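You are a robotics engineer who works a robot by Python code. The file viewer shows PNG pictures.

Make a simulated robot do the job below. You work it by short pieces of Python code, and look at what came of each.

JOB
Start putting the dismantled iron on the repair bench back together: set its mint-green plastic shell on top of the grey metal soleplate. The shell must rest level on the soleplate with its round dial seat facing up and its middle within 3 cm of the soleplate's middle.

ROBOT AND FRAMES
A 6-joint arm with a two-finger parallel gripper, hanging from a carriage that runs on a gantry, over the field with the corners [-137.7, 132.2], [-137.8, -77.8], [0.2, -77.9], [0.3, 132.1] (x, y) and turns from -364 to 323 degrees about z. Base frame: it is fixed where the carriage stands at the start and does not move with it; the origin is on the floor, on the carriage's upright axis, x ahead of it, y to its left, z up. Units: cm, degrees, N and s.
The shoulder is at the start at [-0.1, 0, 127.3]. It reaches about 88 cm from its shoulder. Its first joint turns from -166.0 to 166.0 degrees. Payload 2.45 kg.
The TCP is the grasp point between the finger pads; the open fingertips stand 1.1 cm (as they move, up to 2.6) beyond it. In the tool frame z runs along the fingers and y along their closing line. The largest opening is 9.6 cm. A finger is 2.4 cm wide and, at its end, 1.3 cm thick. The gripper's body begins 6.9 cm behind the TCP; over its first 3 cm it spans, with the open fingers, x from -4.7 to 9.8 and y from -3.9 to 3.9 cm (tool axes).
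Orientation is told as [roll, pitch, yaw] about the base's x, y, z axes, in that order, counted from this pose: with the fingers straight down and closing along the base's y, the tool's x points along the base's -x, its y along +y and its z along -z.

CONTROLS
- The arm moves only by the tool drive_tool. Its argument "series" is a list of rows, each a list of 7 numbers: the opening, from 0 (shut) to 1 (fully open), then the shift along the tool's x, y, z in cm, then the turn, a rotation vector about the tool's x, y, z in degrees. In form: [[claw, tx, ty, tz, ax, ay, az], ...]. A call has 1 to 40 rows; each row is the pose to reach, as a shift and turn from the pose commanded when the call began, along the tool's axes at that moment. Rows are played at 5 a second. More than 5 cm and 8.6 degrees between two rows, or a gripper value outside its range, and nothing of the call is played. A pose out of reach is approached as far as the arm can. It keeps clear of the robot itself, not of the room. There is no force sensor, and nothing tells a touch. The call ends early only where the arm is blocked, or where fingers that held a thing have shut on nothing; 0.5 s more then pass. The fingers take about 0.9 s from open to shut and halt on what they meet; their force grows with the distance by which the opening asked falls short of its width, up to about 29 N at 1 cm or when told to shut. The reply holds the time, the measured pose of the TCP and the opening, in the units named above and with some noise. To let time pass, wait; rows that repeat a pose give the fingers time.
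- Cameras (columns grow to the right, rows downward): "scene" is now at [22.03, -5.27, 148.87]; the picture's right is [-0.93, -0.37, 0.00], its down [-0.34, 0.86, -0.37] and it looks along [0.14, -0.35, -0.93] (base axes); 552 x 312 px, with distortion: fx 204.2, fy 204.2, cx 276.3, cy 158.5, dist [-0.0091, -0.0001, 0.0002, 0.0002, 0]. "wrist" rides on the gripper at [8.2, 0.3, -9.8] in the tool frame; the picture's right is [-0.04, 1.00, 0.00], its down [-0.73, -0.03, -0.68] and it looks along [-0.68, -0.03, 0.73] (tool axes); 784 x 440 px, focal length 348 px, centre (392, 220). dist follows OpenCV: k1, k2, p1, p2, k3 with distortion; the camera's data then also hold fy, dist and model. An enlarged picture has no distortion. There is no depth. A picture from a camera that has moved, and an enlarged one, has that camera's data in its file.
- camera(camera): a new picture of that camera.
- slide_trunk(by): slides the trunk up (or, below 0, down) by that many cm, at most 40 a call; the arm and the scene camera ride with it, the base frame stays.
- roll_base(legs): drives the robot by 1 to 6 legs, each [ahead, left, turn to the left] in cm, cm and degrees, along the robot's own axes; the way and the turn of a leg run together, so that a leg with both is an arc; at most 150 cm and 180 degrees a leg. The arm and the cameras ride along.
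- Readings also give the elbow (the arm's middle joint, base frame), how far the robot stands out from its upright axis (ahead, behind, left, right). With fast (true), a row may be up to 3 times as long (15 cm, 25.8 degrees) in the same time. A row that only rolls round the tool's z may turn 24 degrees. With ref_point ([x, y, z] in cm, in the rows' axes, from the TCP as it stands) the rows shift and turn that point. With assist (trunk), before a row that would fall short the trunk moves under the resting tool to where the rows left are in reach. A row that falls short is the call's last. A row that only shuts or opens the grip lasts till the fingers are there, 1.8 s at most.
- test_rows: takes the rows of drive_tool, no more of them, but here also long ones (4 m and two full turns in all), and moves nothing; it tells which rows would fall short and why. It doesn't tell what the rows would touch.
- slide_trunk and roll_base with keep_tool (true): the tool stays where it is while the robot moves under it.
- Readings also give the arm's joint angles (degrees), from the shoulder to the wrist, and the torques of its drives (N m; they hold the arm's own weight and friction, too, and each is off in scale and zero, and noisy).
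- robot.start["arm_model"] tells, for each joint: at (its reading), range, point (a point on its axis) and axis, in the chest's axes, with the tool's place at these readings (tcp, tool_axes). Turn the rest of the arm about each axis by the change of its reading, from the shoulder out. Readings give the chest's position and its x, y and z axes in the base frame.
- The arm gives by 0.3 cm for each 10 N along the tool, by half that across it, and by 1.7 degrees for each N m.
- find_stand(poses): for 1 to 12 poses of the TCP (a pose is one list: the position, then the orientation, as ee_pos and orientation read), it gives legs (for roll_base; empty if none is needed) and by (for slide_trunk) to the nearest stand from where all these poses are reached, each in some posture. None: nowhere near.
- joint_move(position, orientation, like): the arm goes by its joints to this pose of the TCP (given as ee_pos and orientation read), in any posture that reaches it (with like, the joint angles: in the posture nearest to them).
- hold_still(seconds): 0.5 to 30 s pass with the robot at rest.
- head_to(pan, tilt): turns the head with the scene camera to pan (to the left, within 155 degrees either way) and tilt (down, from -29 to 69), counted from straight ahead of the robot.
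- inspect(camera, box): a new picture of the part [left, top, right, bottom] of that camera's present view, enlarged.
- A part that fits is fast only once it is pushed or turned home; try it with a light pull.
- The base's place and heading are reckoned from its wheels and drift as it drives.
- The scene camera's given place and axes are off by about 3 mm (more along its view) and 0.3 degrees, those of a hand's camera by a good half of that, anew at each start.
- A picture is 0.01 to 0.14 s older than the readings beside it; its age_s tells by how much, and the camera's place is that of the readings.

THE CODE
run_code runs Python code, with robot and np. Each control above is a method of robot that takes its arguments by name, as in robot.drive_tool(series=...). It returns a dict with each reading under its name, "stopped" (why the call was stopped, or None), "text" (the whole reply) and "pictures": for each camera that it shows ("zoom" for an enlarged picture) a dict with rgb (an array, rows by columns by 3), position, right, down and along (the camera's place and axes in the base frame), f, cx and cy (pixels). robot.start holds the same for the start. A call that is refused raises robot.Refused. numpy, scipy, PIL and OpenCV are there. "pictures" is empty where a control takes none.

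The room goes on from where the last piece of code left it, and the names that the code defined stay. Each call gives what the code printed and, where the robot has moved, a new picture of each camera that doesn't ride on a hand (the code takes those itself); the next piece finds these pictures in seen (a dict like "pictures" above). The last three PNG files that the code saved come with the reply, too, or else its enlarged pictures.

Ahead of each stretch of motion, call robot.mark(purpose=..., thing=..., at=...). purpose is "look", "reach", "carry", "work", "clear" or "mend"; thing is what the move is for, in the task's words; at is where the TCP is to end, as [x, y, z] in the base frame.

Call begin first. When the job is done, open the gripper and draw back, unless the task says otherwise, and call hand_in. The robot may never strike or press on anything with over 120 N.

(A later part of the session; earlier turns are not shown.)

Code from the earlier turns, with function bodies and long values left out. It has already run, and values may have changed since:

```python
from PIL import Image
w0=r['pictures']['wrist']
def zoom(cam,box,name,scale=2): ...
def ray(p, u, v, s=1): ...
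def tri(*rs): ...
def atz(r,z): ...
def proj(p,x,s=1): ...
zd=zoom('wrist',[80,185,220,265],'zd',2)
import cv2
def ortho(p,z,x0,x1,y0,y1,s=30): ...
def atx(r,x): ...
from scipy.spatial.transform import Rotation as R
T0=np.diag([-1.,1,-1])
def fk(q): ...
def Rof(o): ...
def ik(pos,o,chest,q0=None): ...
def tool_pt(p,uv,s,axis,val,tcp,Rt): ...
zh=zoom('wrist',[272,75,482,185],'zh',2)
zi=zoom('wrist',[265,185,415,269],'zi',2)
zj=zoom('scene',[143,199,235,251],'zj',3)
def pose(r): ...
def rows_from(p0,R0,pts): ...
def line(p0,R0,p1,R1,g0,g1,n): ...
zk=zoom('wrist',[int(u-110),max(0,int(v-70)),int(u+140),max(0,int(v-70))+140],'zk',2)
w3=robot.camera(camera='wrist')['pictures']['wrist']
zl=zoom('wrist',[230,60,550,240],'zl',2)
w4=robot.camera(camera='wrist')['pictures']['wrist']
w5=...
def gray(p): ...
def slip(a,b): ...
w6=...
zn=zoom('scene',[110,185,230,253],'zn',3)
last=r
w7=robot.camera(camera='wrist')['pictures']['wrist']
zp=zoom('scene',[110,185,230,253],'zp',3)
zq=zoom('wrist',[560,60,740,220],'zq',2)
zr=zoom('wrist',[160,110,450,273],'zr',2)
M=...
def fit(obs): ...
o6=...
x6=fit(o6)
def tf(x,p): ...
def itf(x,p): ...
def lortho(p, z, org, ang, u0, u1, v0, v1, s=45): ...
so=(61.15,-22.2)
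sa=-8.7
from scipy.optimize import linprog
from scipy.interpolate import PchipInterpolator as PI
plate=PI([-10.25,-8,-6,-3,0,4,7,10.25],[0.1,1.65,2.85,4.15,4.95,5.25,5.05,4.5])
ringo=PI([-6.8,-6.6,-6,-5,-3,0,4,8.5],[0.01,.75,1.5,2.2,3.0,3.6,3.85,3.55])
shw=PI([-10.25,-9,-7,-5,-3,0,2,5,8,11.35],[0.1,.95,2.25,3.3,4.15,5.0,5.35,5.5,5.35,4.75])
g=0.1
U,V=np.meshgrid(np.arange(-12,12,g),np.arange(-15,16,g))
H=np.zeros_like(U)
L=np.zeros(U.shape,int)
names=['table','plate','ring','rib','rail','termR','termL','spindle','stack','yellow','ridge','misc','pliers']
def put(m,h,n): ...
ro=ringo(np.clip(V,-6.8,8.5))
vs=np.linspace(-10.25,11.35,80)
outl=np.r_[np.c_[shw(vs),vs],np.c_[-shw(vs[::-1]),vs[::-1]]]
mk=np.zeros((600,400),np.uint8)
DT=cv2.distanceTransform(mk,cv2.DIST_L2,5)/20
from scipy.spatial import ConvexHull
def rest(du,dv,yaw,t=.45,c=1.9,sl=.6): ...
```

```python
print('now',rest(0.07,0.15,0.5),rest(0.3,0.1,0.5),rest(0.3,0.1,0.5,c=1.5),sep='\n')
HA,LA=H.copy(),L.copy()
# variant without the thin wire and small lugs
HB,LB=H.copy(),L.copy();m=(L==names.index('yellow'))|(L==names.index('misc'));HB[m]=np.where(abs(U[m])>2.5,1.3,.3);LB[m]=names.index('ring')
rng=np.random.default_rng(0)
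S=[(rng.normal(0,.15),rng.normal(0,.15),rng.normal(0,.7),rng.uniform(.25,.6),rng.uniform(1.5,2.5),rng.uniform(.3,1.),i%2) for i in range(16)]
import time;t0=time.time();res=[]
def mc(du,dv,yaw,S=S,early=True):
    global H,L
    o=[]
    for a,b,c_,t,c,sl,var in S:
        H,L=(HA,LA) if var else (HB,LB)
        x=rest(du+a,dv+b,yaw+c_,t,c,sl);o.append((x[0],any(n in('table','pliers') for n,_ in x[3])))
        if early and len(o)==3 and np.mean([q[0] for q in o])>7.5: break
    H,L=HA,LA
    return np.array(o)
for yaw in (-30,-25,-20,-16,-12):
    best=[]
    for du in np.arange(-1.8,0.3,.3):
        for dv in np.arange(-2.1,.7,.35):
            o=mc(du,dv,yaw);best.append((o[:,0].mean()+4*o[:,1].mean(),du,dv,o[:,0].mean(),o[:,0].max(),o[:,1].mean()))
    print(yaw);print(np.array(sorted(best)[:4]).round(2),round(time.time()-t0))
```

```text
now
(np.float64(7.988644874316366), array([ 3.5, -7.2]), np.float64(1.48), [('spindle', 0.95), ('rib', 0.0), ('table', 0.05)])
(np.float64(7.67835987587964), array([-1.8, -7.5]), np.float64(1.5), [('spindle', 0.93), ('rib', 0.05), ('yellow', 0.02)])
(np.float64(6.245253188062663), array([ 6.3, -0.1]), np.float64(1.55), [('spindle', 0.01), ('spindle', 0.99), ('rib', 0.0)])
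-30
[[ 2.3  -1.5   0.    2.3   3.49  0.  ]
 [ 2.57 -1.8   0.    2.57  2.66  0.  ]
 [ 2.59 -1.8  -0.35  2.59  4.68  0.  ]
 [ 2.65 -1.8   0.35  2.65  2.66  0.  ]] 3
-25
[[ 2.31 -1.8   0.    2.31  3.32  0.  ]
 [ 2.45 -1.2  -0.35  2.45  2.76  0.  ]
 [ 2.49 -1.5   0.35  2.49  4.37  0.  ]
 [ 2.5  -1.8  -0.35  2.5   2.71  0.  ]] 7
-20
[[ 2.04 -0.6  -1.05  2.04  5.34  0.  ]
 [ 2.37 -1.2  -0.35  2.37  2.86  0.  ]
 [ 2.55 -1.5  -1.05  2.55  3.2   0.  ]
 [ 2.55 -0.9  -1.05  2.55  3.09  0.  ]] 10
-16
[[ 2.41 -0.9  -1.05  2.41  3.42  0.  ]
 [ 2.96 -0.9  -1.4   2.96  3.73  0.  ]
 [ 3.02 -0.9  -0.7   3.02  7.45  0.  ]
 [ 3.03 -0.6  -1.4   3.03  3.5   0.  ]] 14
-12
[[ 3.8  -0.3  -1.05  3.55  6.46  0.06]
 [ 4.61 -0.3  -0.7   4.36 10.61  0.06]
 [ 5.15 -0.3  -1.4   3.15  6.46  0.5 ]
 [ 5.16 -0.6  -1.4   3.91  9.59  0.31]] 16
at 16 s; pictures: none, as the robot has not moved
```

```python
o7=[('dial',zr,(1266,419),2),('post',zr,(388,685),2),('scrR',zq,(1007,171),2),('scrL',zq,(711,748),2),('tR',zq,(876,434),2),('tL',zq,(806,571),2)]
x7=fit(o7);print('now',x7)
print('at grasp',fit([(k,w4,uv,s_) for k,_,uv,s_ in o6]))
p0,R0=pose(last)
for f in [(1.1,-2.7,2.15),(-1.1,-2.7,2.15),(1.1,2.7,2.15),(-1.1,2.7,2.15)]: print('finger over shell top',f,(itf(x7[0],p0+R0@np.array(f))[2]+1.72).round(2))
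def loc(p):
    c,sn=np.cos(np.radians(sa)),np.sin(np.radians(sa));d=np.array(p[:2])-so
    return np.array([c*d[0]+sn*d[1],-sn*d[0]+c*d[1],p[2]-50]).round(2)
print('dial local',loc(x6[0]),loc(x7[0]))
for n,obs in [('pivot',[(w3,264,427),(w4,221,511),(w5,264,72),(w6,188,130)]),('plier tip',[(w3,372,484),(w4,324,580)]),('green collar',[(w3,268,345),(w4,192,452),(w7,28,35)]),('screw',[(w3,380,402),(w4,327,502),(w6,296,131)])]:
    q=tri(*[ray(p,u,v,2) for p,u,v in obs]);print(n,q,loc(q[0]))
put((U<-4.4)&(U>-11)&(V<-10.9),1.5,'pliers');HA,LA=H.copy(),L.copy();m=L==names.index('pliers');HB[m]=H[m];LB[m]=L[m]
S=[(rng.normal(0,.15),rng.normal(0,.15),rng.normal(0,.7),rng.uniform(.2,.6),rng.uniform(1.0,2.5),rng.uniform(.2,1.),i%2) for i in range(30)]
for yaw in (-22,-20,-18,-16,-14):
    best=[]
    for du in np.arange(-1.6,-.2,.2):
        for dv in np.arange(-1.6,.1,.2):
            o=mc(du,dv,yaw,S);best.append((o[:,0].mean()+4*o[:,1].mean()+.2*o[:,0].max(),du,dv,o[:,0].mean(),o[:,0].max(),o[:,1].mean()))
    b=sorted(best);print(yaw,rest(b[0][1],b[0][2],yaw));print(np.array(b[:4]).round(2))
```

```text
now (array([ 61.07, -21.85,  55.58,  -1.79,  -7.39, -15.12]), np.float64(7.7))
at grasp (array([ 46.37, -16.61,  54.  ,  -0.05,   1.06,   0.15]), np.float64(3.5))
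finger over shell top (1.1, -2.7, 2.15) 0.2
finger over shell top (-1.1, -2.7, 2.15) 0.2
finger over shell top (1.1, 2.7, 2.15) 0.46
finger over shell top (-1.1, 2.7, 2.15) 0.46
dial local [0.07 0.15 5.6 ] [-0.13  0.33  5.58]
pivot (array([ 56.36, -33.34,  51.67]), [0.79, 0.39, 0.23, 0.22]) [ -3.05 -11.74   1.67]
plier tip (array([ 62.15, -32.85,  50.47]), [0.01, 0.01]) [  2.6  -10.38   0.47]
green collar (array([ 54.08, -33.53,  51.01]), [0.38, 0.43, 0.8]) [ -5.27 -12.27   1.01]
screw (array([ 56.95, -31.01,  50.57]), [0.3, 0.36, 0.65]) [-2.82 -9.34  0.57]
-22 (np.float64(2.3471784034621788), array([-1.7,  1.7]), np.float64(1.59), [('ring', 0.52), ('termR', 0.33), ('termL', 0.15)])
[[ 3.11 -1.2  -1.    2.53  2.91  0.  ]
 [ 3.12 -1.   -0.6   2.52  3.    0.  ]
 [ 3.17 -1.6  -1.    2.59  2.9   0.  ]
 [ 3.18 -1.4  -1.    2.59  2.92  0.  ]]
-20 (np.float64(2.396942370972978), array([-1.7,  1.7]), np.float64(1.6), [('ring', 0.52), ('termR', 0.36), ('termL', 0.12)])
[[ 3.24 -1.2  -1.    2.64  3.    0.  ]
 [ 3.32 -1.   -1.    2.63  3.42  0.  ]
 [ 3.71 -1.   -0.4   2.84  4.35  0.  ]
 [ 3.71 -1.2  -0.8   2.84  4.38  0.  ]]
-18 (np.float64(2.3383627060931076), array([-1.1,  2. ]), np.float64(1.6), [('ring', 0.53), ('termR', 0.33), ('termL', 0.14)])
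[[ 3.59 -0.8  -1.2   2.73  3.65  0.03]
 [ 3.96 -0.8  -1.    2.95  5.04  0.  ]
 [ 4.03 -0.8  -0.6   2.98  5.24  0.  ]
 [ 4.03 -1.   -1.    2.84  5.27  0.03]]
-16 (np.float64(2.9970489361842425), array([-2.8,  1. ]), np.float64(1.57), [('ring', 0.57), ('termR', 0.4), ('termL', 0.03)])
[[ 3.98 -0.6  -1.2   3.03  4.72  0.  ]
 [ 4.   -0.6  -1.4   3.1   4.49  0.  ]
 [ 4.54 -0.8  -1.4   3.06  7.38  0.  ]
 [ 4.62 -0.8  -1.2   3.06  7.82  0.  ]]
-14 (np.float64(2.024222622047648), array([-1.2,  1.6]), np.float64(1.57), [('ring', 0.15), ('spindle', 0.67), ('termR', 0.18)])
[[ 5.39 -0.6  -0.6   3.48  9.58  0.  ]
 [ 5.4  -0.6  -0.8   3.42  9.91  0.  ]
 [ 5.68 -0.4  -0.4   3.75  9.64  0.  ]
 [ 5.69 -0.6  -1.2   3.62 10.32  0.  ]]
at 16 s; pictures: none, as the robot has not moved
```

```python
for n,obs in [('pivot',[(w4,221,511),(w5,264,72),(w6,188,130),(w7,195,143)]),('neck',[(w3,283,365),(w4,206,476),(w7,148,25),(w6,145,10)]),('screw',[(w3,380,402),(w4,327,502),(w6,345,107)])]:
    q=tri(*[ray(p,u,v,2) for p,u,v in obs]);print(n,q,loc(q[0]))
ims=[]
for p in (w3,w4,zp):
    o=so if p is not zp else (61.5,-22.05)
    im=lortho(p,51.2,o,sa,-9,3,-15,-5,45)
    for (du,dv,yaw),col in [((-1.2,-1.0,-20),(255,0,0)),((-1.0,-0.6,-19),(0,255,255))]:
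        c,sn=np.cos(np.radians(yaw)),np.sin(np.radians(yaw))
        q=np.c_[du+c*outl[:,0]-sn*outl[:,1],dv+sn*outl[:,0]+c*outl[:,1]]
        cv2.polylines(im,[np.c_[(q[:,0]+9)*45,(-5-q[:,1])*45].astype(np.int32)],True,col,1)
    ims.append(im)
Image.fromarray(np.hstack(ims)).save('o5.png')
for q in [(-1.2,-1.0,-20),(-1.0,-0.6,-19),(-1.0,-1.0,-18),(-1.1,-.9,-19)]:
    o=mc(*q,S,False);print(q,o[:,0].mean().round(1),o[:,0].max().round(1),rest(*q),rest(*q,t=.25,sl=.2,c=1.3))
```

```text
pivot (array([ 56.45, -33.38,  51.19]), [0.01, 0.05, 0.11, 0.13]) [ -2.95 -11.76   1.19]
neck (array([ 54.37, -32.51,  51.26]), [0.16, 0.18, 0.26, 0.09]) [ -5.14 -11.22   1.26]
screw (array([ 56.83, -30.62,  50.48]), [0.08, 0.02, 0.07]) [-3.   -8.98  0.48]
(-1.2, -1.0, -20) 2.6 3.0 (np.float64(2.3969423709729796), array([-1.7,  1.7]), np.float64(1.6), [('ring', 0.52), ('termR', 0.36), ('termL', 0.12)]) (np.float64(2.768459760426208), array([-2.5,  1.2]), np.float64(1.57), [('ring', 0.23), ('ring', 0.35), ('termR', 0.42)])
(-1.0, -0.6, -19) 3.0 6.1 (np.float64(2.932739040333418), array([-2.7,  1.1]), np.float64(1.59), [('ring', 0.49), ('ring', 0.06), ('termR', 0.45)]) (np.float64(2.658284287260408), array([-2.4,  1.2]), np.float64(1.57), [('ring', 0.33), ('spindle', 0.4), ('termR', 0.27)])
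(-1.0, -1.0, -18) 2.8 5.3 (np.float64(2.889480113944017), array([-2.7,  1.1]), np.float64(1.59), [('ring', 0.19), ('ring', 0.37), ('termR', 0.45)]) (np.float64(2.590311102904155), array([-2.3,  1.1]), np.float64(1.56), [('ring', 0.49), ('spindle', 0.15), ('termR', 0.36)])
(-1.1, -0.9, -19) 2.8 4.7 (np.float64(2.8874695919341598), array([-2.7,  1.1]), np.float64(1.59), [('ring', 0.04), ('ring', 0.51), ('termR', 0.45)]) (np.float64(2.699542210932941), array([-2.4,  1.1]), np.float64(1.57), [('ring', 0.51), ('spindle', 0.1), ('termR', 0.38)])
at 16 s; pictures: o5.png
```

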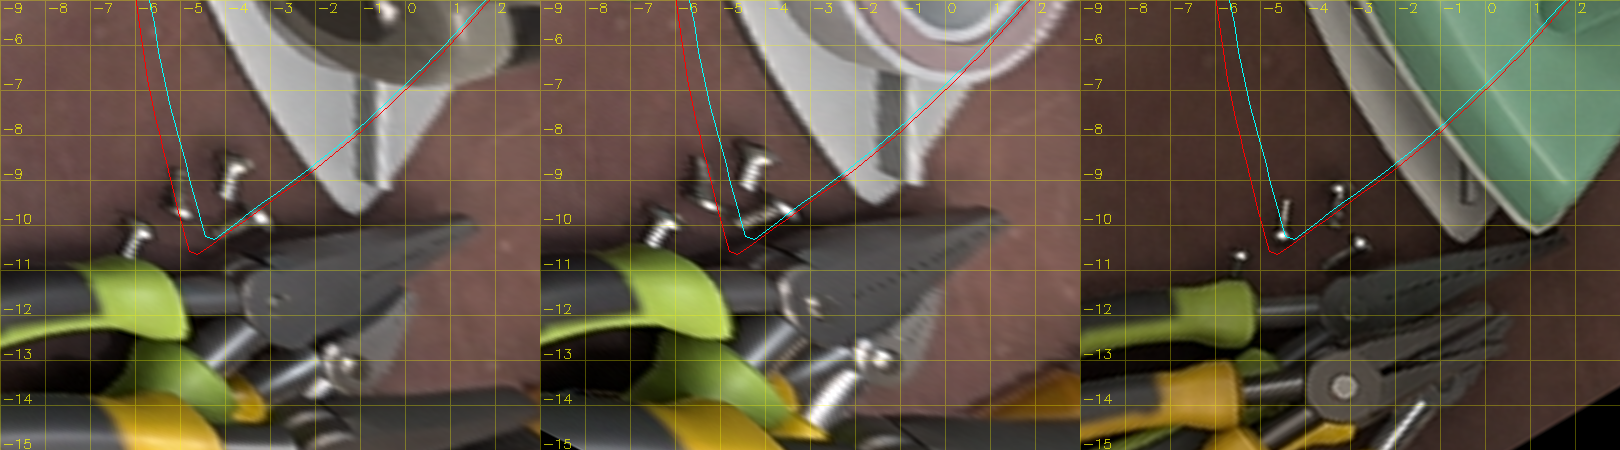

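```python
def unloc(u,v,h):
    c,sn=np.cos(np.radians(sa)),np.sin(np.radians(sa));return np.array([so[0]+c*u-sn*v,so[1]+sn*u+c*v,50+h])
print(unloc(-1.2,-.9,0))
robot.mark(purpose='mend',thing='mint-green plastic shell',at=[59.6,-22.8,56.6])
xa=x6[0];xb=np.array([61.04,-21.85,55.58,-2.0,-7.0,-15.1])
ph=np.array([61.08,-22.05,56.62]);Rh=Rof([0,-7.1,-8.3])
E=lambda x:R.from_euler('xyz',x[3:],degrees=True).as_matrix()
pn=tf(xb,itf(xa,ph));Rn=E(xb)@E(xa).T@Rh;print(pn,R.from_matrix(Rn@T0).as_euler('xyz',degrees=True))
p0,R0=pose(last)
r=robot.drive_tool(series=rows_from(p0,R0,line(p0,R0,pn,Rn,.54,.5,3)+[(0,pn,Rn)]));last=r;print(r['text'])
w8=robot.camera(camera='wrist')['pictures']['wrist'];print(slip(w6,w8),w8['position'])
Image.fromarray(w8['rgb']).resize((1568,880),Image.LANCZOS).save('w8.png')
```

```text
[ 59.8276726  -22.90813151  50.        ]
[ 60.75108432 -21.77363229  56.56832975] [ -2.80172067 -14.89645715  -7.64474912]
time: 18.7
ee_pos: [60.58, -21.71, 56.63]
orientation: [-2.8, -14.5, -7.1]
gripper_width: 3.59
joint angles: [-5.9, 38.9, 0.0, 54.8, -6.2, -80.1, 13.9]
joint torques: [0.14, 19.17, -0.36, 6.1, -0.18, 0.69, -0.1]
elbow: [25.02, -23.15, 79.77]
joints allow a turn about the tool's z of: [150.0, -180.0]
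trunk travel left (down, up): [-8.4, 51.8]
robot x, y, heading: [0.13, -26.04, 0.3]
stands out: [63.5, 9.4, 10.1, 10.7]
chest position: [-0.08, -25.79, 105.04]
chest axes: [[1.0, 0.004, -0.0001], [-0.004, 1.0, 0.0], [0.0001, 0.0, 1.0]]
head pan, tilt: [-68.4, 68.2]
[[ 3.75  6.5 ]
 [ 1.25  3.5 ]
 [-6.    0.5 ]
 [-5.75 -0.5 ]] [ 50.51 -19.6   64.14]
at 19 s; pictures: scene, w8.png
```

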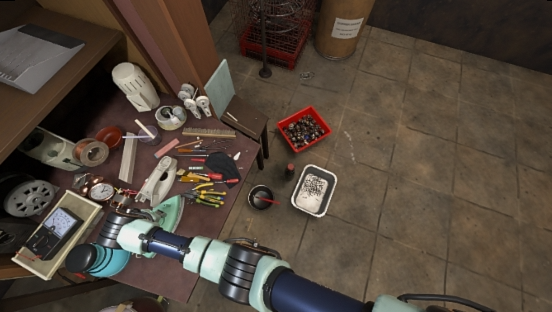

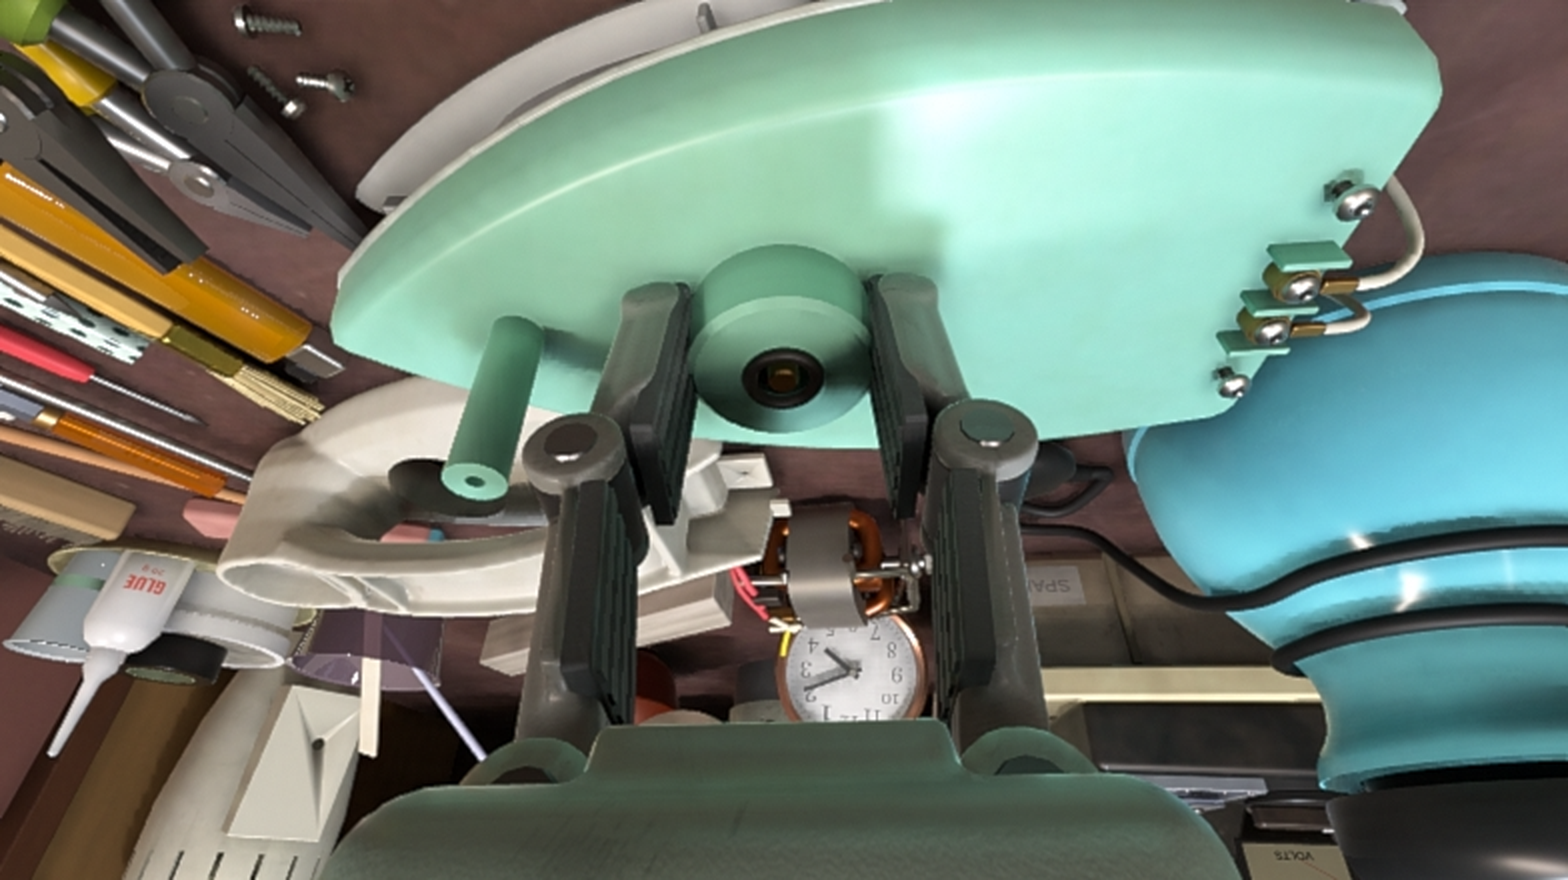

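```python
o8=[('dial',w8,(783,381),2),('post',w8,(476,481),2),('scrR',w8,(1365,204),2),('scrL',w8,(1239,386),2),('tR',w8,(1306,291),2),('tL',w8,(1276,335),2)]
x8=fit(o8);print(x8);x8=x8[0]
# the fit reads (-0.05,1.06,0.15) for the shell lying flat at heading 7.2
Rflat=R.from_euler('xyz',[-0.05,1.06,0.15],degrees=True).as_matrix()
Rz=lambda a:R.from_euler('z',a,degrees=True).as_matrix()
Rtar=Rz(sa-19.5)@R.from_euler('xy',[1.3,2.0],degrees=True).as_matrix()@Rz(-7.2)@Rflat
dtar=unloc(-1.2,-.9,1.55)+Rtar@Rflat.T@[0,0,4.02]
p0,R0=pose(last)
dR=Rtar@E(x8).T;R1=dR@R0;p1=dtar+dR@(p0-x8[:3]);print(dtar,p1,R.from_matrix(R1@T0).as_euler('xyz',degrees=True))
rv=R.from_matrix(dR).as_rotvec();pts=[]
for a,h in [(0,.5),(.02,1.3),(.12,1.9),(.32,2.1),(.56,2.1),(.79,2.0),(.94,1.7),(1,1.2)]:
    pts.append((0,p0+(p1-p0)*a+[0,0,h],R.from_rotvec(rv*a).as_matrix()@R0))
rows=rows_from(p0,R0,pts);t=robot.test_rows(series=rows);print(t['text'])
if 'every row is in reach' in t['text']:
    r=robot.drive_tool(series=rows);print(r['text']);last=r
    w9=robot.camera(camera='wrist')['pictures']['wrist'];Image.fromarray(w9['rgb']).resize((1568,880),Image.LANCZOS).save('w9.png')
    print(slip(w8,w9),fit([(k,w9,uv,s_) for k,_,uv,s_ in o8]),R.from_matrix(Rtar).as_euler('xyz',degrees=True))
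    zs=zoom('scene',[110,185,230,253],'zs',3)
```

```text
(array([ 61.14, -21.87,  55.77,  -3.66,  -5.57, -14.51]), np.float64(3.6))
[ 59.90818602 -23.05478901  55.56651704] [ 59.51091937 -22.8470644   56.50344271] [  2.97433903  -6.35018893 -28.77571585]
every row is in reach
time: 20.8
ee_pos: [59.73, -22.99, 57.65]
orientation: [3.1, -6.5, -29.4]
gripper_width: 0.01
joint angles: [-2.9, 41.9, 0.0, 52.2, -0.9, -86.8, 32.2]
joint torques: [0.4, 19.7, -0.44, 5.92, -0.07, 0.1, -0.15]
elbow: [26.34, -24.57, 80.82]
joints allow a turn about the tool's z of: [140.0, -200.0]
trunk travel left (down, up): [-8.4, 51.8]
robot x, y, heading: [0.14, -26.04, 0.3]
stands out: [63.5, 9.4, 9.5, 10.7]
chest position: [-0.06, -25.78, 105.03]
chest axes: [[1.0, 0.004, 0.0001], [-0.004, 1.0, 0.0001], [-0.0001, -0.0001, 1.0]]
head pan, tilt: [-68.4, 68.2]
stopped in row 8: the held thing left the tool; the commanded pose is now the measured one
[[-1.25  5.  ]
 [15.    9.  ]
 [ 3.75  7.5 ]
 [15.    2.5 ]] (array([ 60.04, -23.04,  56.72,   1.39,   2.84, -35.68]), np.float64(3.6)) [  0.99554613   3.20424529 -35.2337862 ]
zs {'position': array([ 22.08, -31.02, 126.61]), 'right': array([-0.9285, -0.3712,  0.    ]), 'down': array([-0.3446,  0.8621, -0.3716]), 'along': array([ 0.138 , -0.345 , -0.9284]), 'f': 928.5, 'cx': 762.8, 'cy': -119.6, 'age_s': 0.043} (315, 552, 3)
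at 21 s; pictures: scene, w9.png, zs.png
```

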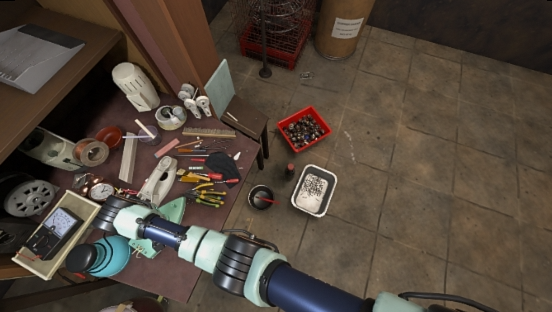

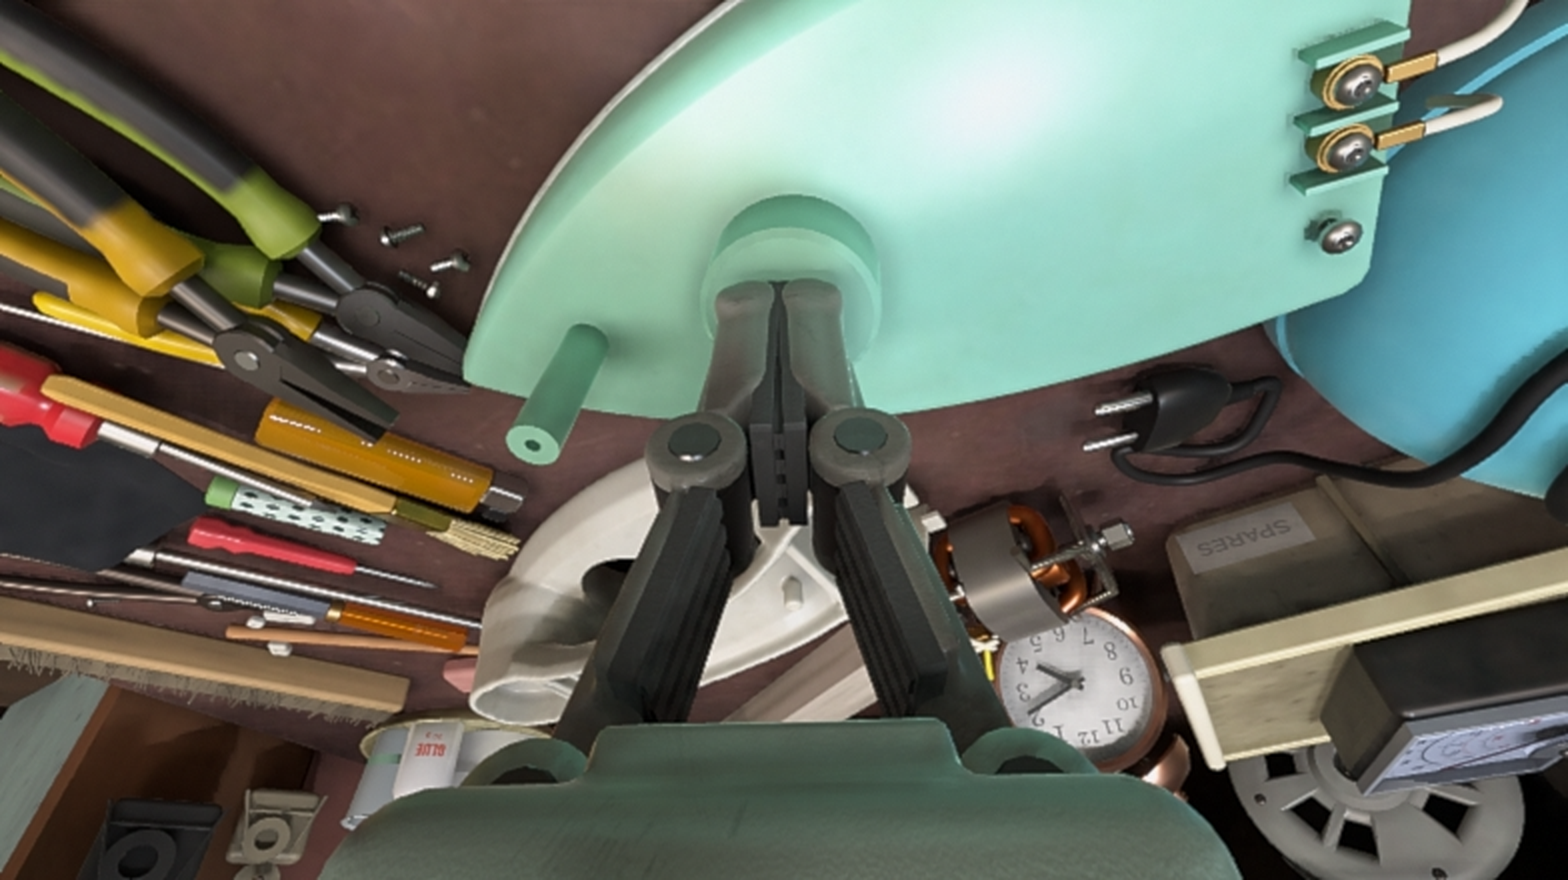

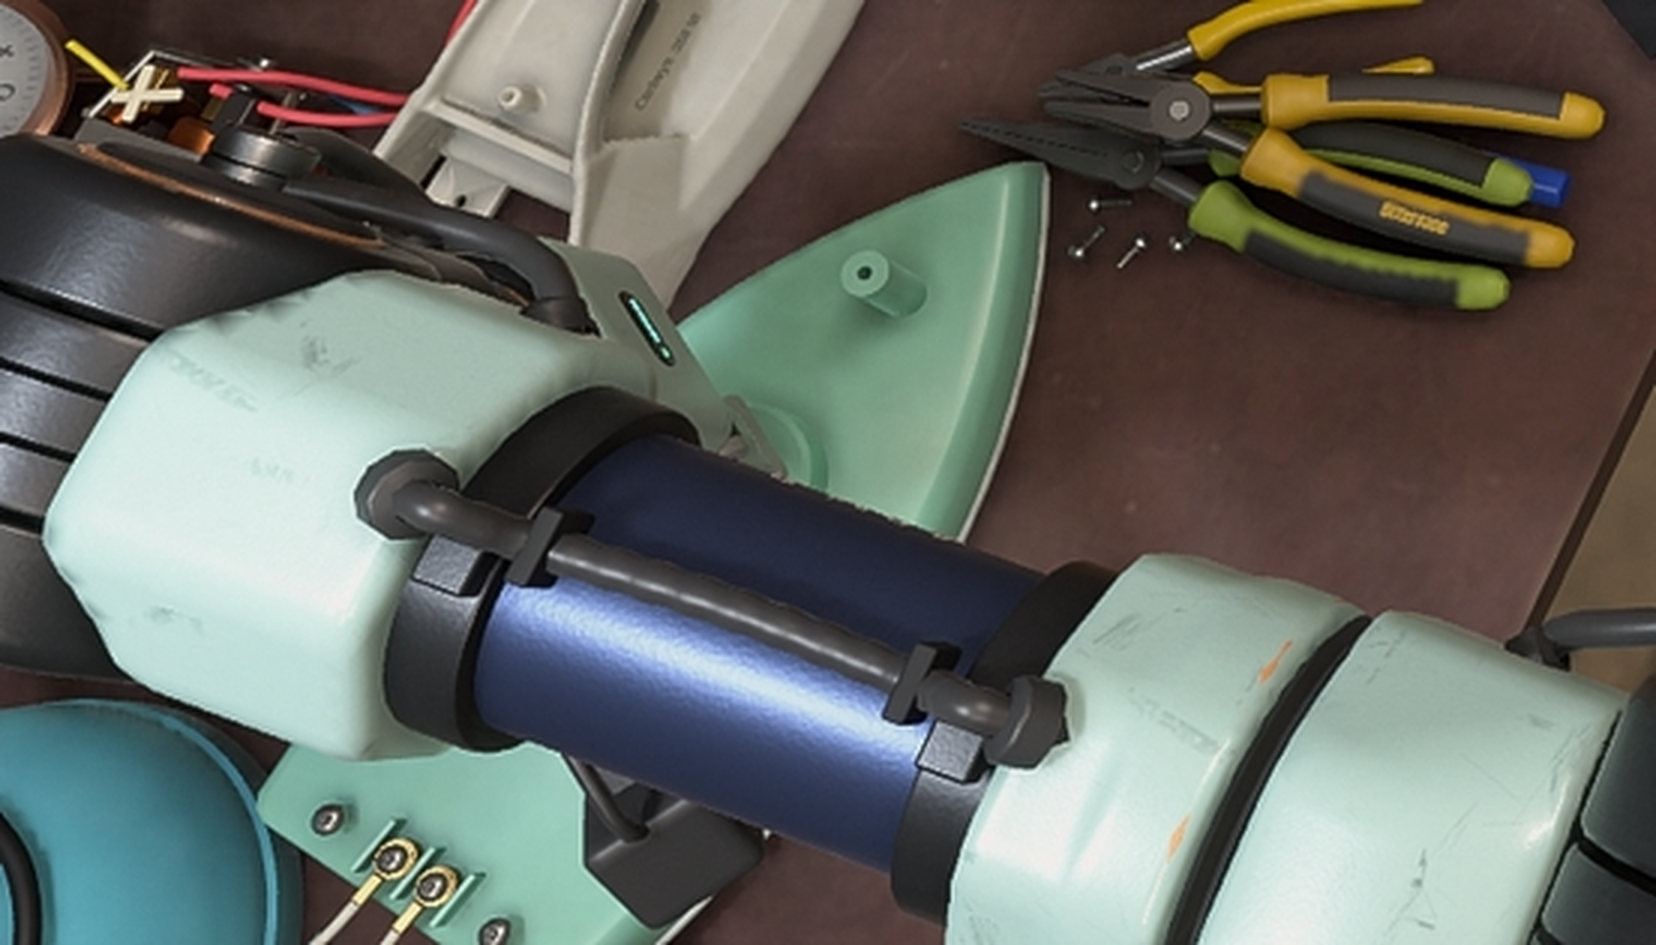

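```python
o9=[('post',w9,(533,446),2),('scrL',w9,(1348,237),2),('tR',w9,(1366,88),2),('tL',w9,(1359,155),2)]
print('wrist',fit(o9))
# scene offset from an earlier pose known in both cameras
sc7={'post':(768,280),'scrL':(309,831),'tL':(373,866),'tR':(411,892),'scrR':(473,938)}
sc6={'post':(765,264),'scrL':(302,825),'tL':(358,863),'tR':(395,889),'scrR':(455,936)}
for k in sc7: print(k,proj(zp,tf(xb,M[k]-M['dial']),3)-sc7[k],proj(zn,tf(xa,M[k]-M['dial']),3)-sc6[k])
off=np.mean([proj(zp,tf(xb,M[k]-M['dial']),3)-sc7[k] for k in sc7]+[proj(zn,tf(xa,M[k]-M['dial']),3)-sc6[k] for k in sc7],0)
sc9={'post':(865,273),'scrL':(328,819),'tL':(394,859),'tR':(435,887),'scrR':(496,934)}
x9=fit(o9+[(k,zs,np.array(v)+off,3) for k,v in sc9.items()]);print('both',x9);x9=x9[0]
def report(x):
    Rm=Rz(-sa)@E(x)@Rflat.T@Rz(7.2);n=Rm[:,2]
    print('tilt',np.degrees(np.arccos(n[2])).round(1),'euler',R.from_matrix(Rm).as_euler('xyz',degrees=True).round(1))
    for nm,p in [('dial foot',(0,0)),('middle',(0,.55)),('tip',(0,-10.25)),('rear near',(-4.75,11.35)),('rear far',(4.75,11.35)),('near',(-5.4,3)),('far',(5.4,3))]: print(nm,(loc(x)+Rm@[*p,-4.04]).round(2))
report(x9)
zt=zoom('wrist',[190,100,350,240],'zt',2)
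```

```text
wrist (array([ 59.83, -23.24,  55.16,  12.01,  -1.88, -13.  ]), np.float64(0.3))
post [13.7037459  8.9520202] [13.40194092  6.02226834]
scrL [16.87551291  9.05668273] [20.88397189  9.77640253]
tL [12.11446571 13.51120891] [16.90707178 10.97570133]
tR [14.17435116 11.95997881] [16.20633821 10.27829146]
scrR [15.62592402  8.16491704] [14.61898267  8.16489416]
both (array([ 59.78, -22.63,  55.36,   6.53,  -9.94, -17.39]), np.float64(5.4))
tilt 12.8 euler [  5.2 -11.7  -1.7]
dial foot [-0.46 -0.29  1.42]
middle [-0.46  0.26  1.47]
tip [ -0.57 -10.5    0.51]
rear near [-4.99 11.15  1.46]
rear far [ 4.31 10.88  3.39]
near [-5.72  2.85  0.59]
far [4.85 2.55 2.78]
zt {'position': array([ 51.55, -18.54,  66.51]), 'right': array([0.5179, 0.8534, 0.0604]), 'down': array([ 0.5329, -0.3771,  0.7574]), 'along': array([ 0.6691, -0.3602, -0.65  ]), 'f': 1093.5, 'cx': 775.4, 'cy': 377.1, 'age_s': 0.033} (440, 784, 3)
at 21 s; pictures: zt.png
```

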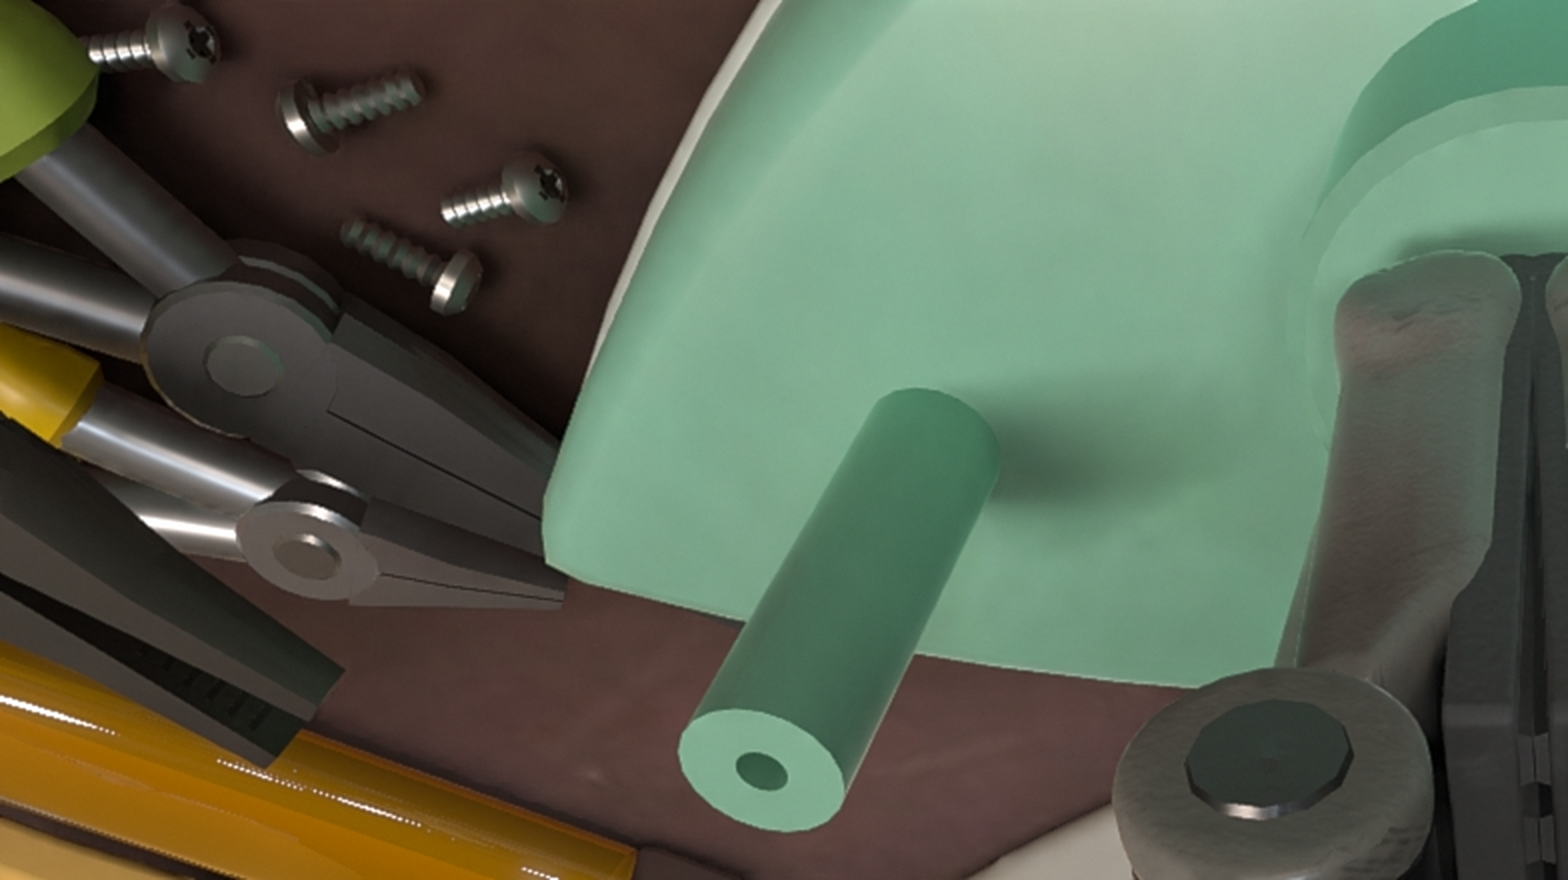

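```python
robot.mark(purpose='mend',thing='mint-green plastic shell',at=[59.5,-22.8,58.9])
p0,R0=pose(last)
Rn=Rof([0,-12,-14]);rv=R.from_matrix(Rn@R0.T).as_rotvec()
pts=[(g_,p0+np.array([-.3*a,.2*a,h]),R.from_rotvec(rv*a).as_matrix()@R0) for g_,a,h in [(0,0,.7),(.25,.2,1.2),(.52,.55,1.3),(.52,.85,1.3),(.52,1,1.3)]]
r=robot.drive_tool(series=rows_from(p0,R0,pts));print(r['text']);last=r
w10=robot.camera(camera='wrist')['pictures']['wrist'];Image.fromarray(w10['rgb']).resize((1568,880),Image.LANCZOS).save('w10.png')
zu=zoom('scene',[110,192,230,260],'zu',3)
```

```text
time: 22.3
ee_pos: [59.37, -22.74, 59.08]
orientation: [0.0, -12.2, -13.6]
gripper_width: 4.98
joint angles: [-4.2, 37.5, 0.0, 62.1, -3.8, -88.0, 17.9]
joint torques: [-0.06, 19.69, -0.16, 6.52, -0.09, 0.36, -0.11]
elbow: [24.4, -24.09, 79.38]
joints allow a turn about the tool's z of: [150.0, -190.0]
trunk travel left (down, up): [-8.4, 51.8]
robot x, y, heading: [0.14, -26.04, 0.3]
stands out: [62.6, 9.4, 9.4, 10.7]
chest position: [-0.06, -25.79, 105.03]
chest axes: [[1.0, 0.004, 0.0], [-0.004, 1.0, 0.0], [0.0, 0.0, 1.0]]
head pan, tilt: [-68.4, 68.2]
zu {'position': array([ 22.08, -31.03, 126.61]), 'right': array([-0.9285, -0.3712,  0.    ]), 'down': array([-0.3446,  0.862 , -0.3717]), 'along': array([ 0.138 , -0.3452, -0.9283]), 'f': 928.5, 'cx': 762.8, 'cy': -151.8, 'age_s': 0.048} (315, 552, 3)
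at 22 s; pictures: scene, w10.png, zu.png
```

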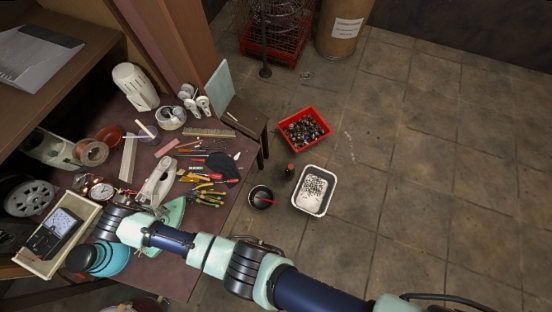

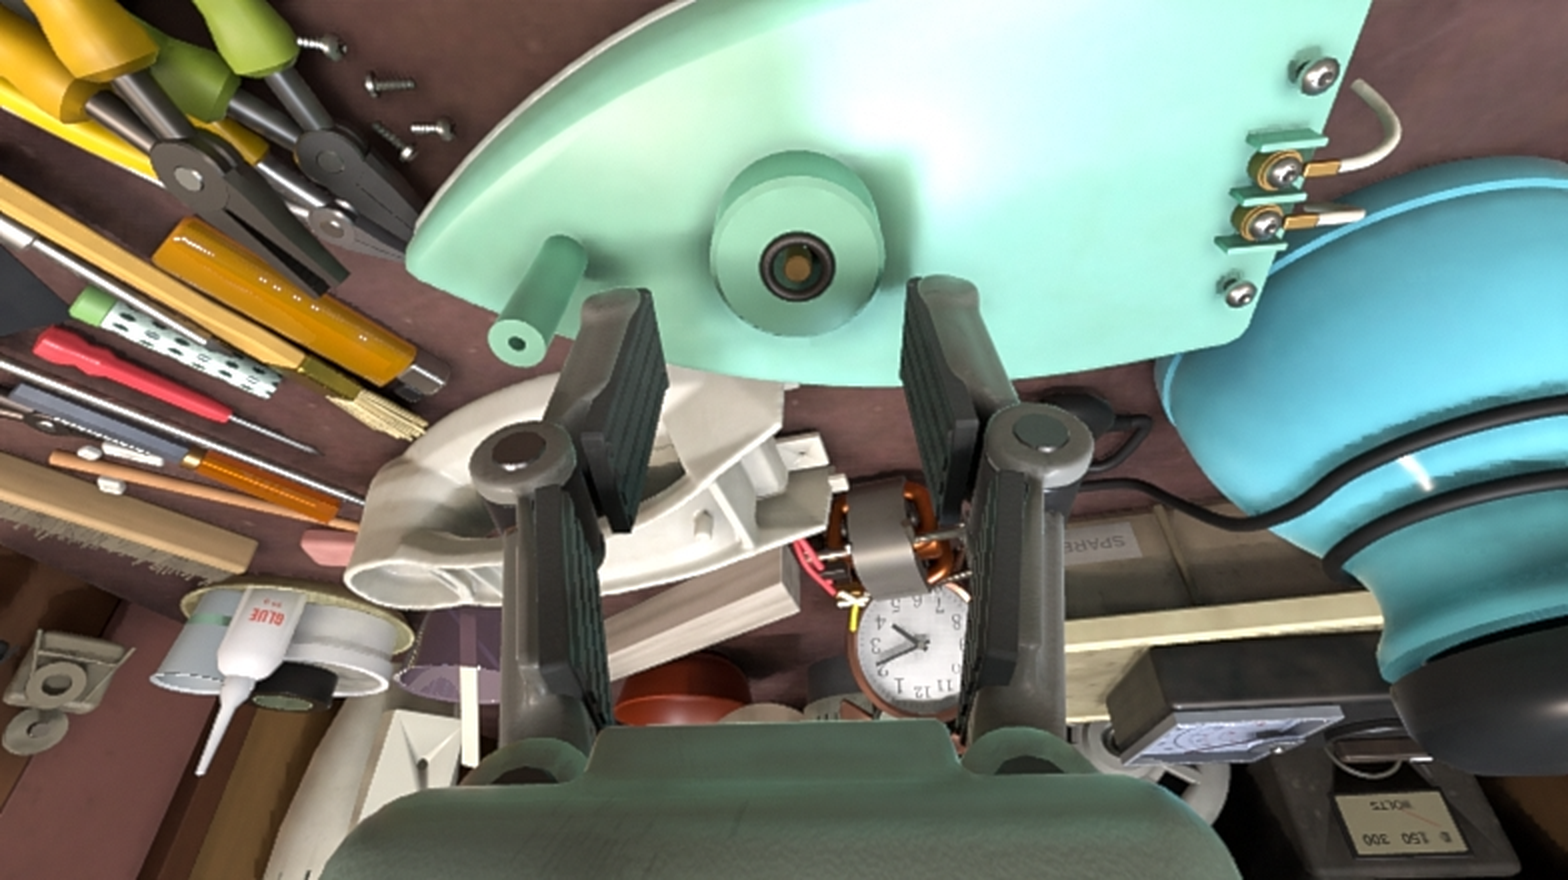

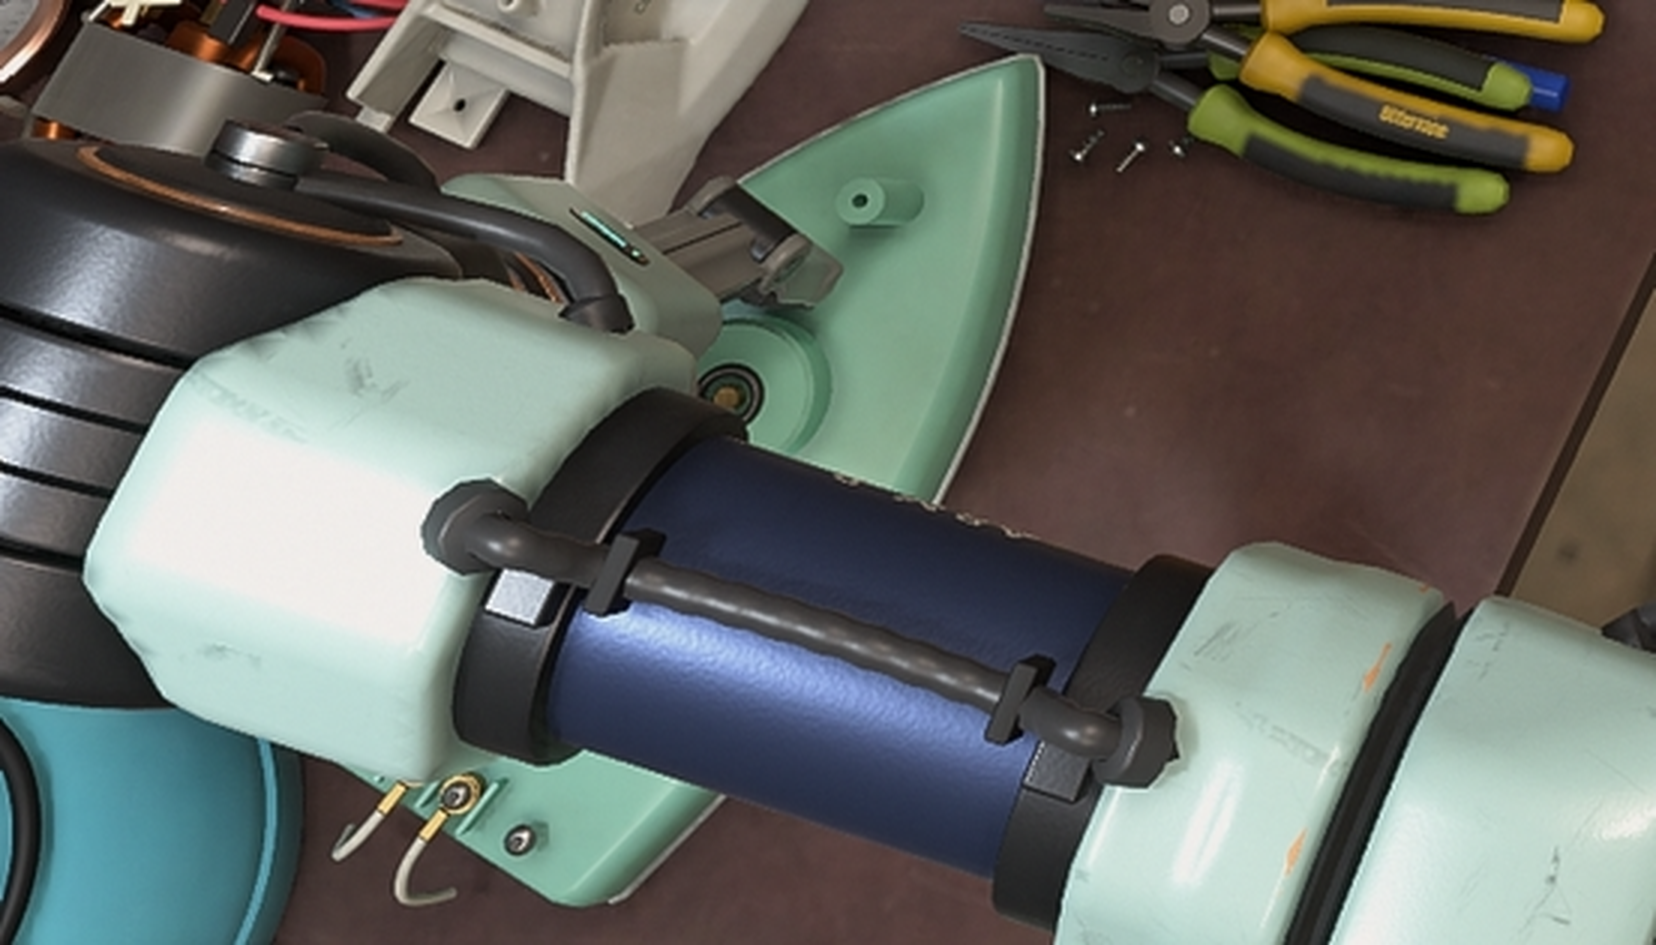

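```python
o10=[('dial',w10,(798,268),2),('post',w10,(517,343),2),('scrR',w10,(1326,77),2),('scrL',w10,(1245,296),2),('tR',w10,(1291,176),2),('tL',w10,(1270,227),2)]
x10=fit(o10);print(x10);report(x10[0])
sc10={'dial':(728,399),'post':(860,201),'tR':(457,795),'scrR':(519,841)}
x10b=fit(o10+[(k,zu,np.array(v)+off,3) for k,v in sc10.items()]);print(x10b);report(x10b[0])
zv=zoom('wrist',[290,60,510,190],'zv',2)
w11=robot.camera(camera='wrist')['pictures']['wrist'];print(np.abs(gray(w11).astype(float)-gray(w10)).mean())
# where the dial sat in the hand at the two grips
for nm,x,pp,oo in [('first',xa,[61.08,-22.05,56.62],[0,-7.1,-8.3]),('second',x8,None,None)]:
    w=w6 if pp else w8
    C=np.c_[w['right'],w['down'],w['along']];C0=np.c_[w0['right'],w0['down'],w0['along']]
    Rt_=C@C0.T@Rof(robot.start['orientation']);pt=w['position']-Rt_@[8.2,.3,-9.8]
    print(nm,pt.round(2),(Rt_.T@(x[:3]-pt)).round(2),(Rt_.T@(E(x)@Rflat.T)[:,2]).round(3))
```

```text
(array([ 59.51, -22.38,  55.23,   1.29, -13.49, -17.45]), np.float64(3.0))
tilt 14.6 euler [ -0.5 -14.6  -1.5]
dial foot [-0.57 -0.49  1.32]
middle [-0.56  0.06  1.32]
tip [ -0.86 -10.74   1.41]
rear near [-4.85 10.97  0.03]
rear far [ 4.34 10.73  2.42]
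near [-5.71  2.64 -0.07]
far [4.74 2.37 2.66]
(array([ 59.44, -22.31,  55.3 ,   0.67, -13.42, -17.95]), np.float64(3.5))
tilt 14.5 euler [ -1.1 -14.5  -2. ]
dial foot [-0.66 -0.48  1.39]
middle [-0.64  0.07  1.38]
tip [ -1.07 -10.72   1.58]
rear near [-4.81 11.02 -0.01]
rear far [ 4.38 10.7   2.36]
near [-5.77  2.7  -0.02]
far [4.68 2.33 2.68]
zv {'position': array([ 49.73, -19.96,  66.81]), 'right': array([0.2741, 0.9617, 0.0065]), 'down': array([ 0.5513, -0.1626,  0.8183]), 'along': array([ 0.7881, -0.2207, -0.5748]), 'f': 1177.6, 'cx': 364.9, 'cy': 541.5, 'age_s': 0.038} (440, 784, 3)
5.844454429499073
first [ 61.13 -21.97  56.58] [-0.01 -0.07  0.99] [-0.121  0.002 -0.993]
second [ 60.69 -21.71  56.7 ] [-0.22 -0.05  1.02] [-0.142  0.025 -0.99 ]
at 22 s; pictures: zv.png
```

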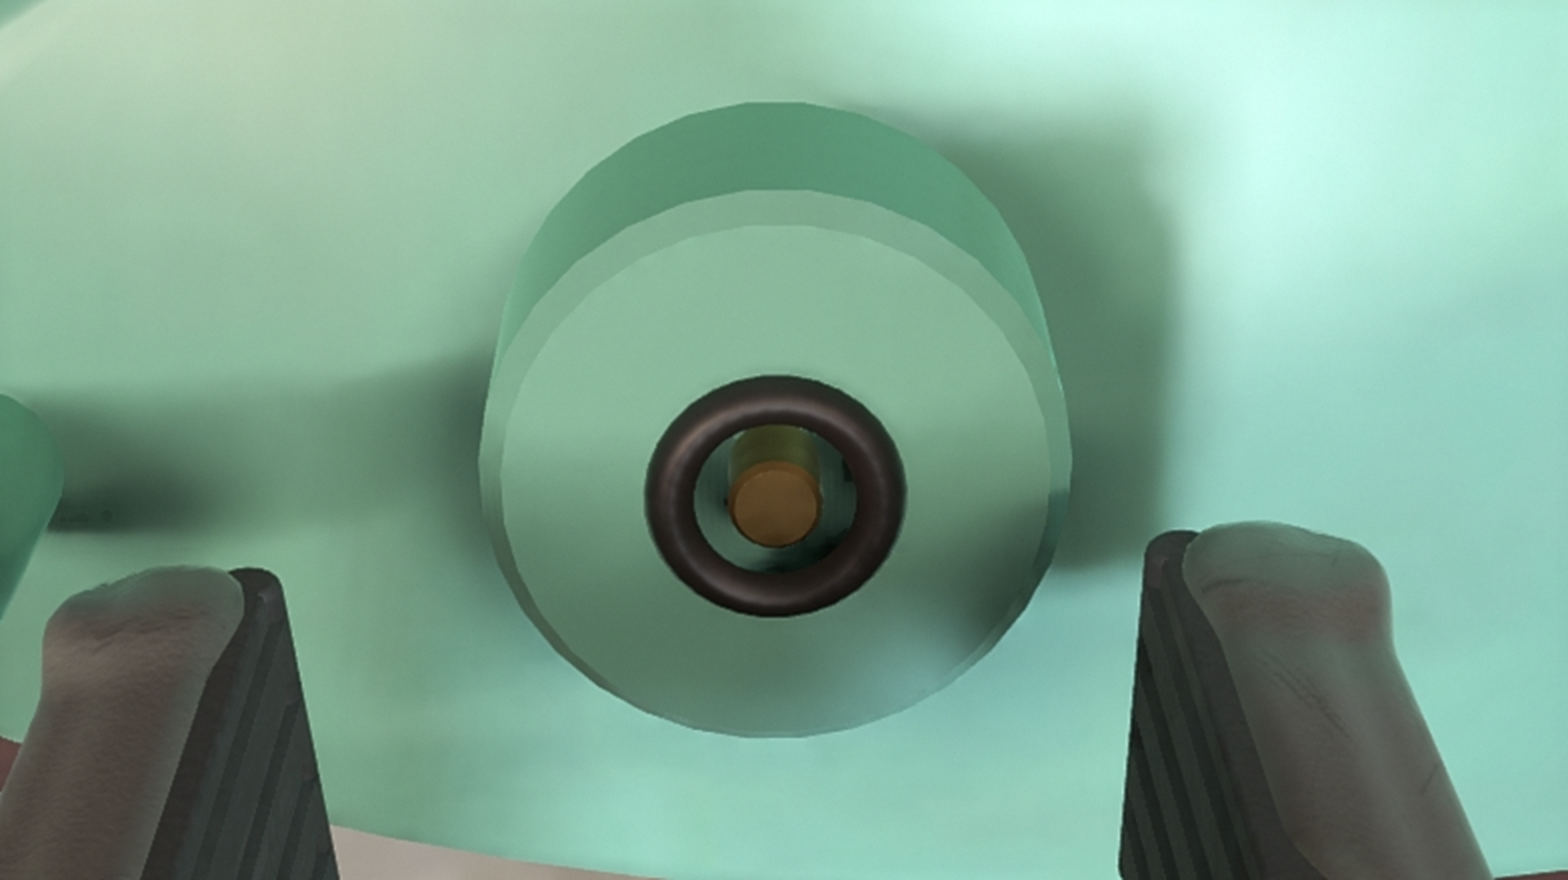

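```python
C0=np.c_[w0['right'],w0['down'],w0['along']]
def hand(w):
    C=np.c_[w['right'],w['down'],w['along']]
    Rt_=R.from_matrix(C@C0.T@Rof(robot.start['orientation'])).as_matrix();return w['position']-Rt_@[8.2,.3,-9.8],Rt_
robot.mark(purpose='mend',thing='mint-green plastic shell',at=[59.7,-23.0,56.5])
xs=(x10[0]*2+x10b[0])/3
Rs=E(xs)@Rflat.T@Rz(7.2)
Rn=Rs@Rof([0,-4,0]);pn=xs[:3]-Rn@[0.0,-0.06,0.92]
p0,R0=hand(w10);print(p0,pn,R.from_matrix(Rn@T0).as_euler('xyz',degrees=True))
rv=R.from_matrix(Rn@R0.T).as_rotvec();pts=[]
for a,b in [(.2,.05),(.6,.25),(.9,.55),(1,.85),(1,1)]:
    pts.append((.52,p0+(pn-p0)*[a,a,b],R.from_rotvec(rv*a).as_matrix()@R0))
r=robot.drive_tool(series=rows_from(p0,R0,pts));last=r;print(r['text'])
w12=robot.camera(camera='wrist')['pictures']['wrist'];Image.fromarray(w12['rgb']).resize((1568,880),Image.LANCZOS).save('w12.png')
print({k:proj(w12,tf(xs,M[k]-M['dial']),2).round() for k in M})
```

```text
[ 59.42439996 -22.66524062  58.93153044] [ 59.21166556 -22.23415673  56.12474925] [ -0.70685855 -18.55365229 -10.30385732]
time: 24.3
ee_pos: [59.21, -22.22, 56.16]
orientation: [-0.2, -18.6, -10.6]
gripper_width: 4.98
joint angles: [-5.2, 32.0, 0.0, 65.3, -5.5, -79.5, 16.3]
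joint torques: [0.83, 18.51, -0.32, 6.95, -0.13, 0.41, -0.16]
elbow: [21.46, -23.79, 77.15]
joints allow a turn about the tool's z of: [150.0, -180.0]
trunk travel left (down, up): [-8.4, 51.8]
robot x, y, heading: [0.14, -26.04, 0.3]
stands out: [61.8, 9.4, 9.4, 10.7]
chest position: [-0.06, -25.78, 105.03]
chest axes: [[1.0, 0.004, 0.0], [-0.004, 1.0, 0.0], [0.0, 0.0, 1.0]]
head pan, tilt: [-68.4, 68.2]
{'dial': array([783., 362.]), 'post': array([466., 454.]), 'scrR': array([1375.,  188.]), 'scrL': array([1252.,  386.]), 'tR': array([1323.,  281.]), 'tL': array([1295.,  328.])}
at 24 s; pictures: scene, w12.png
```

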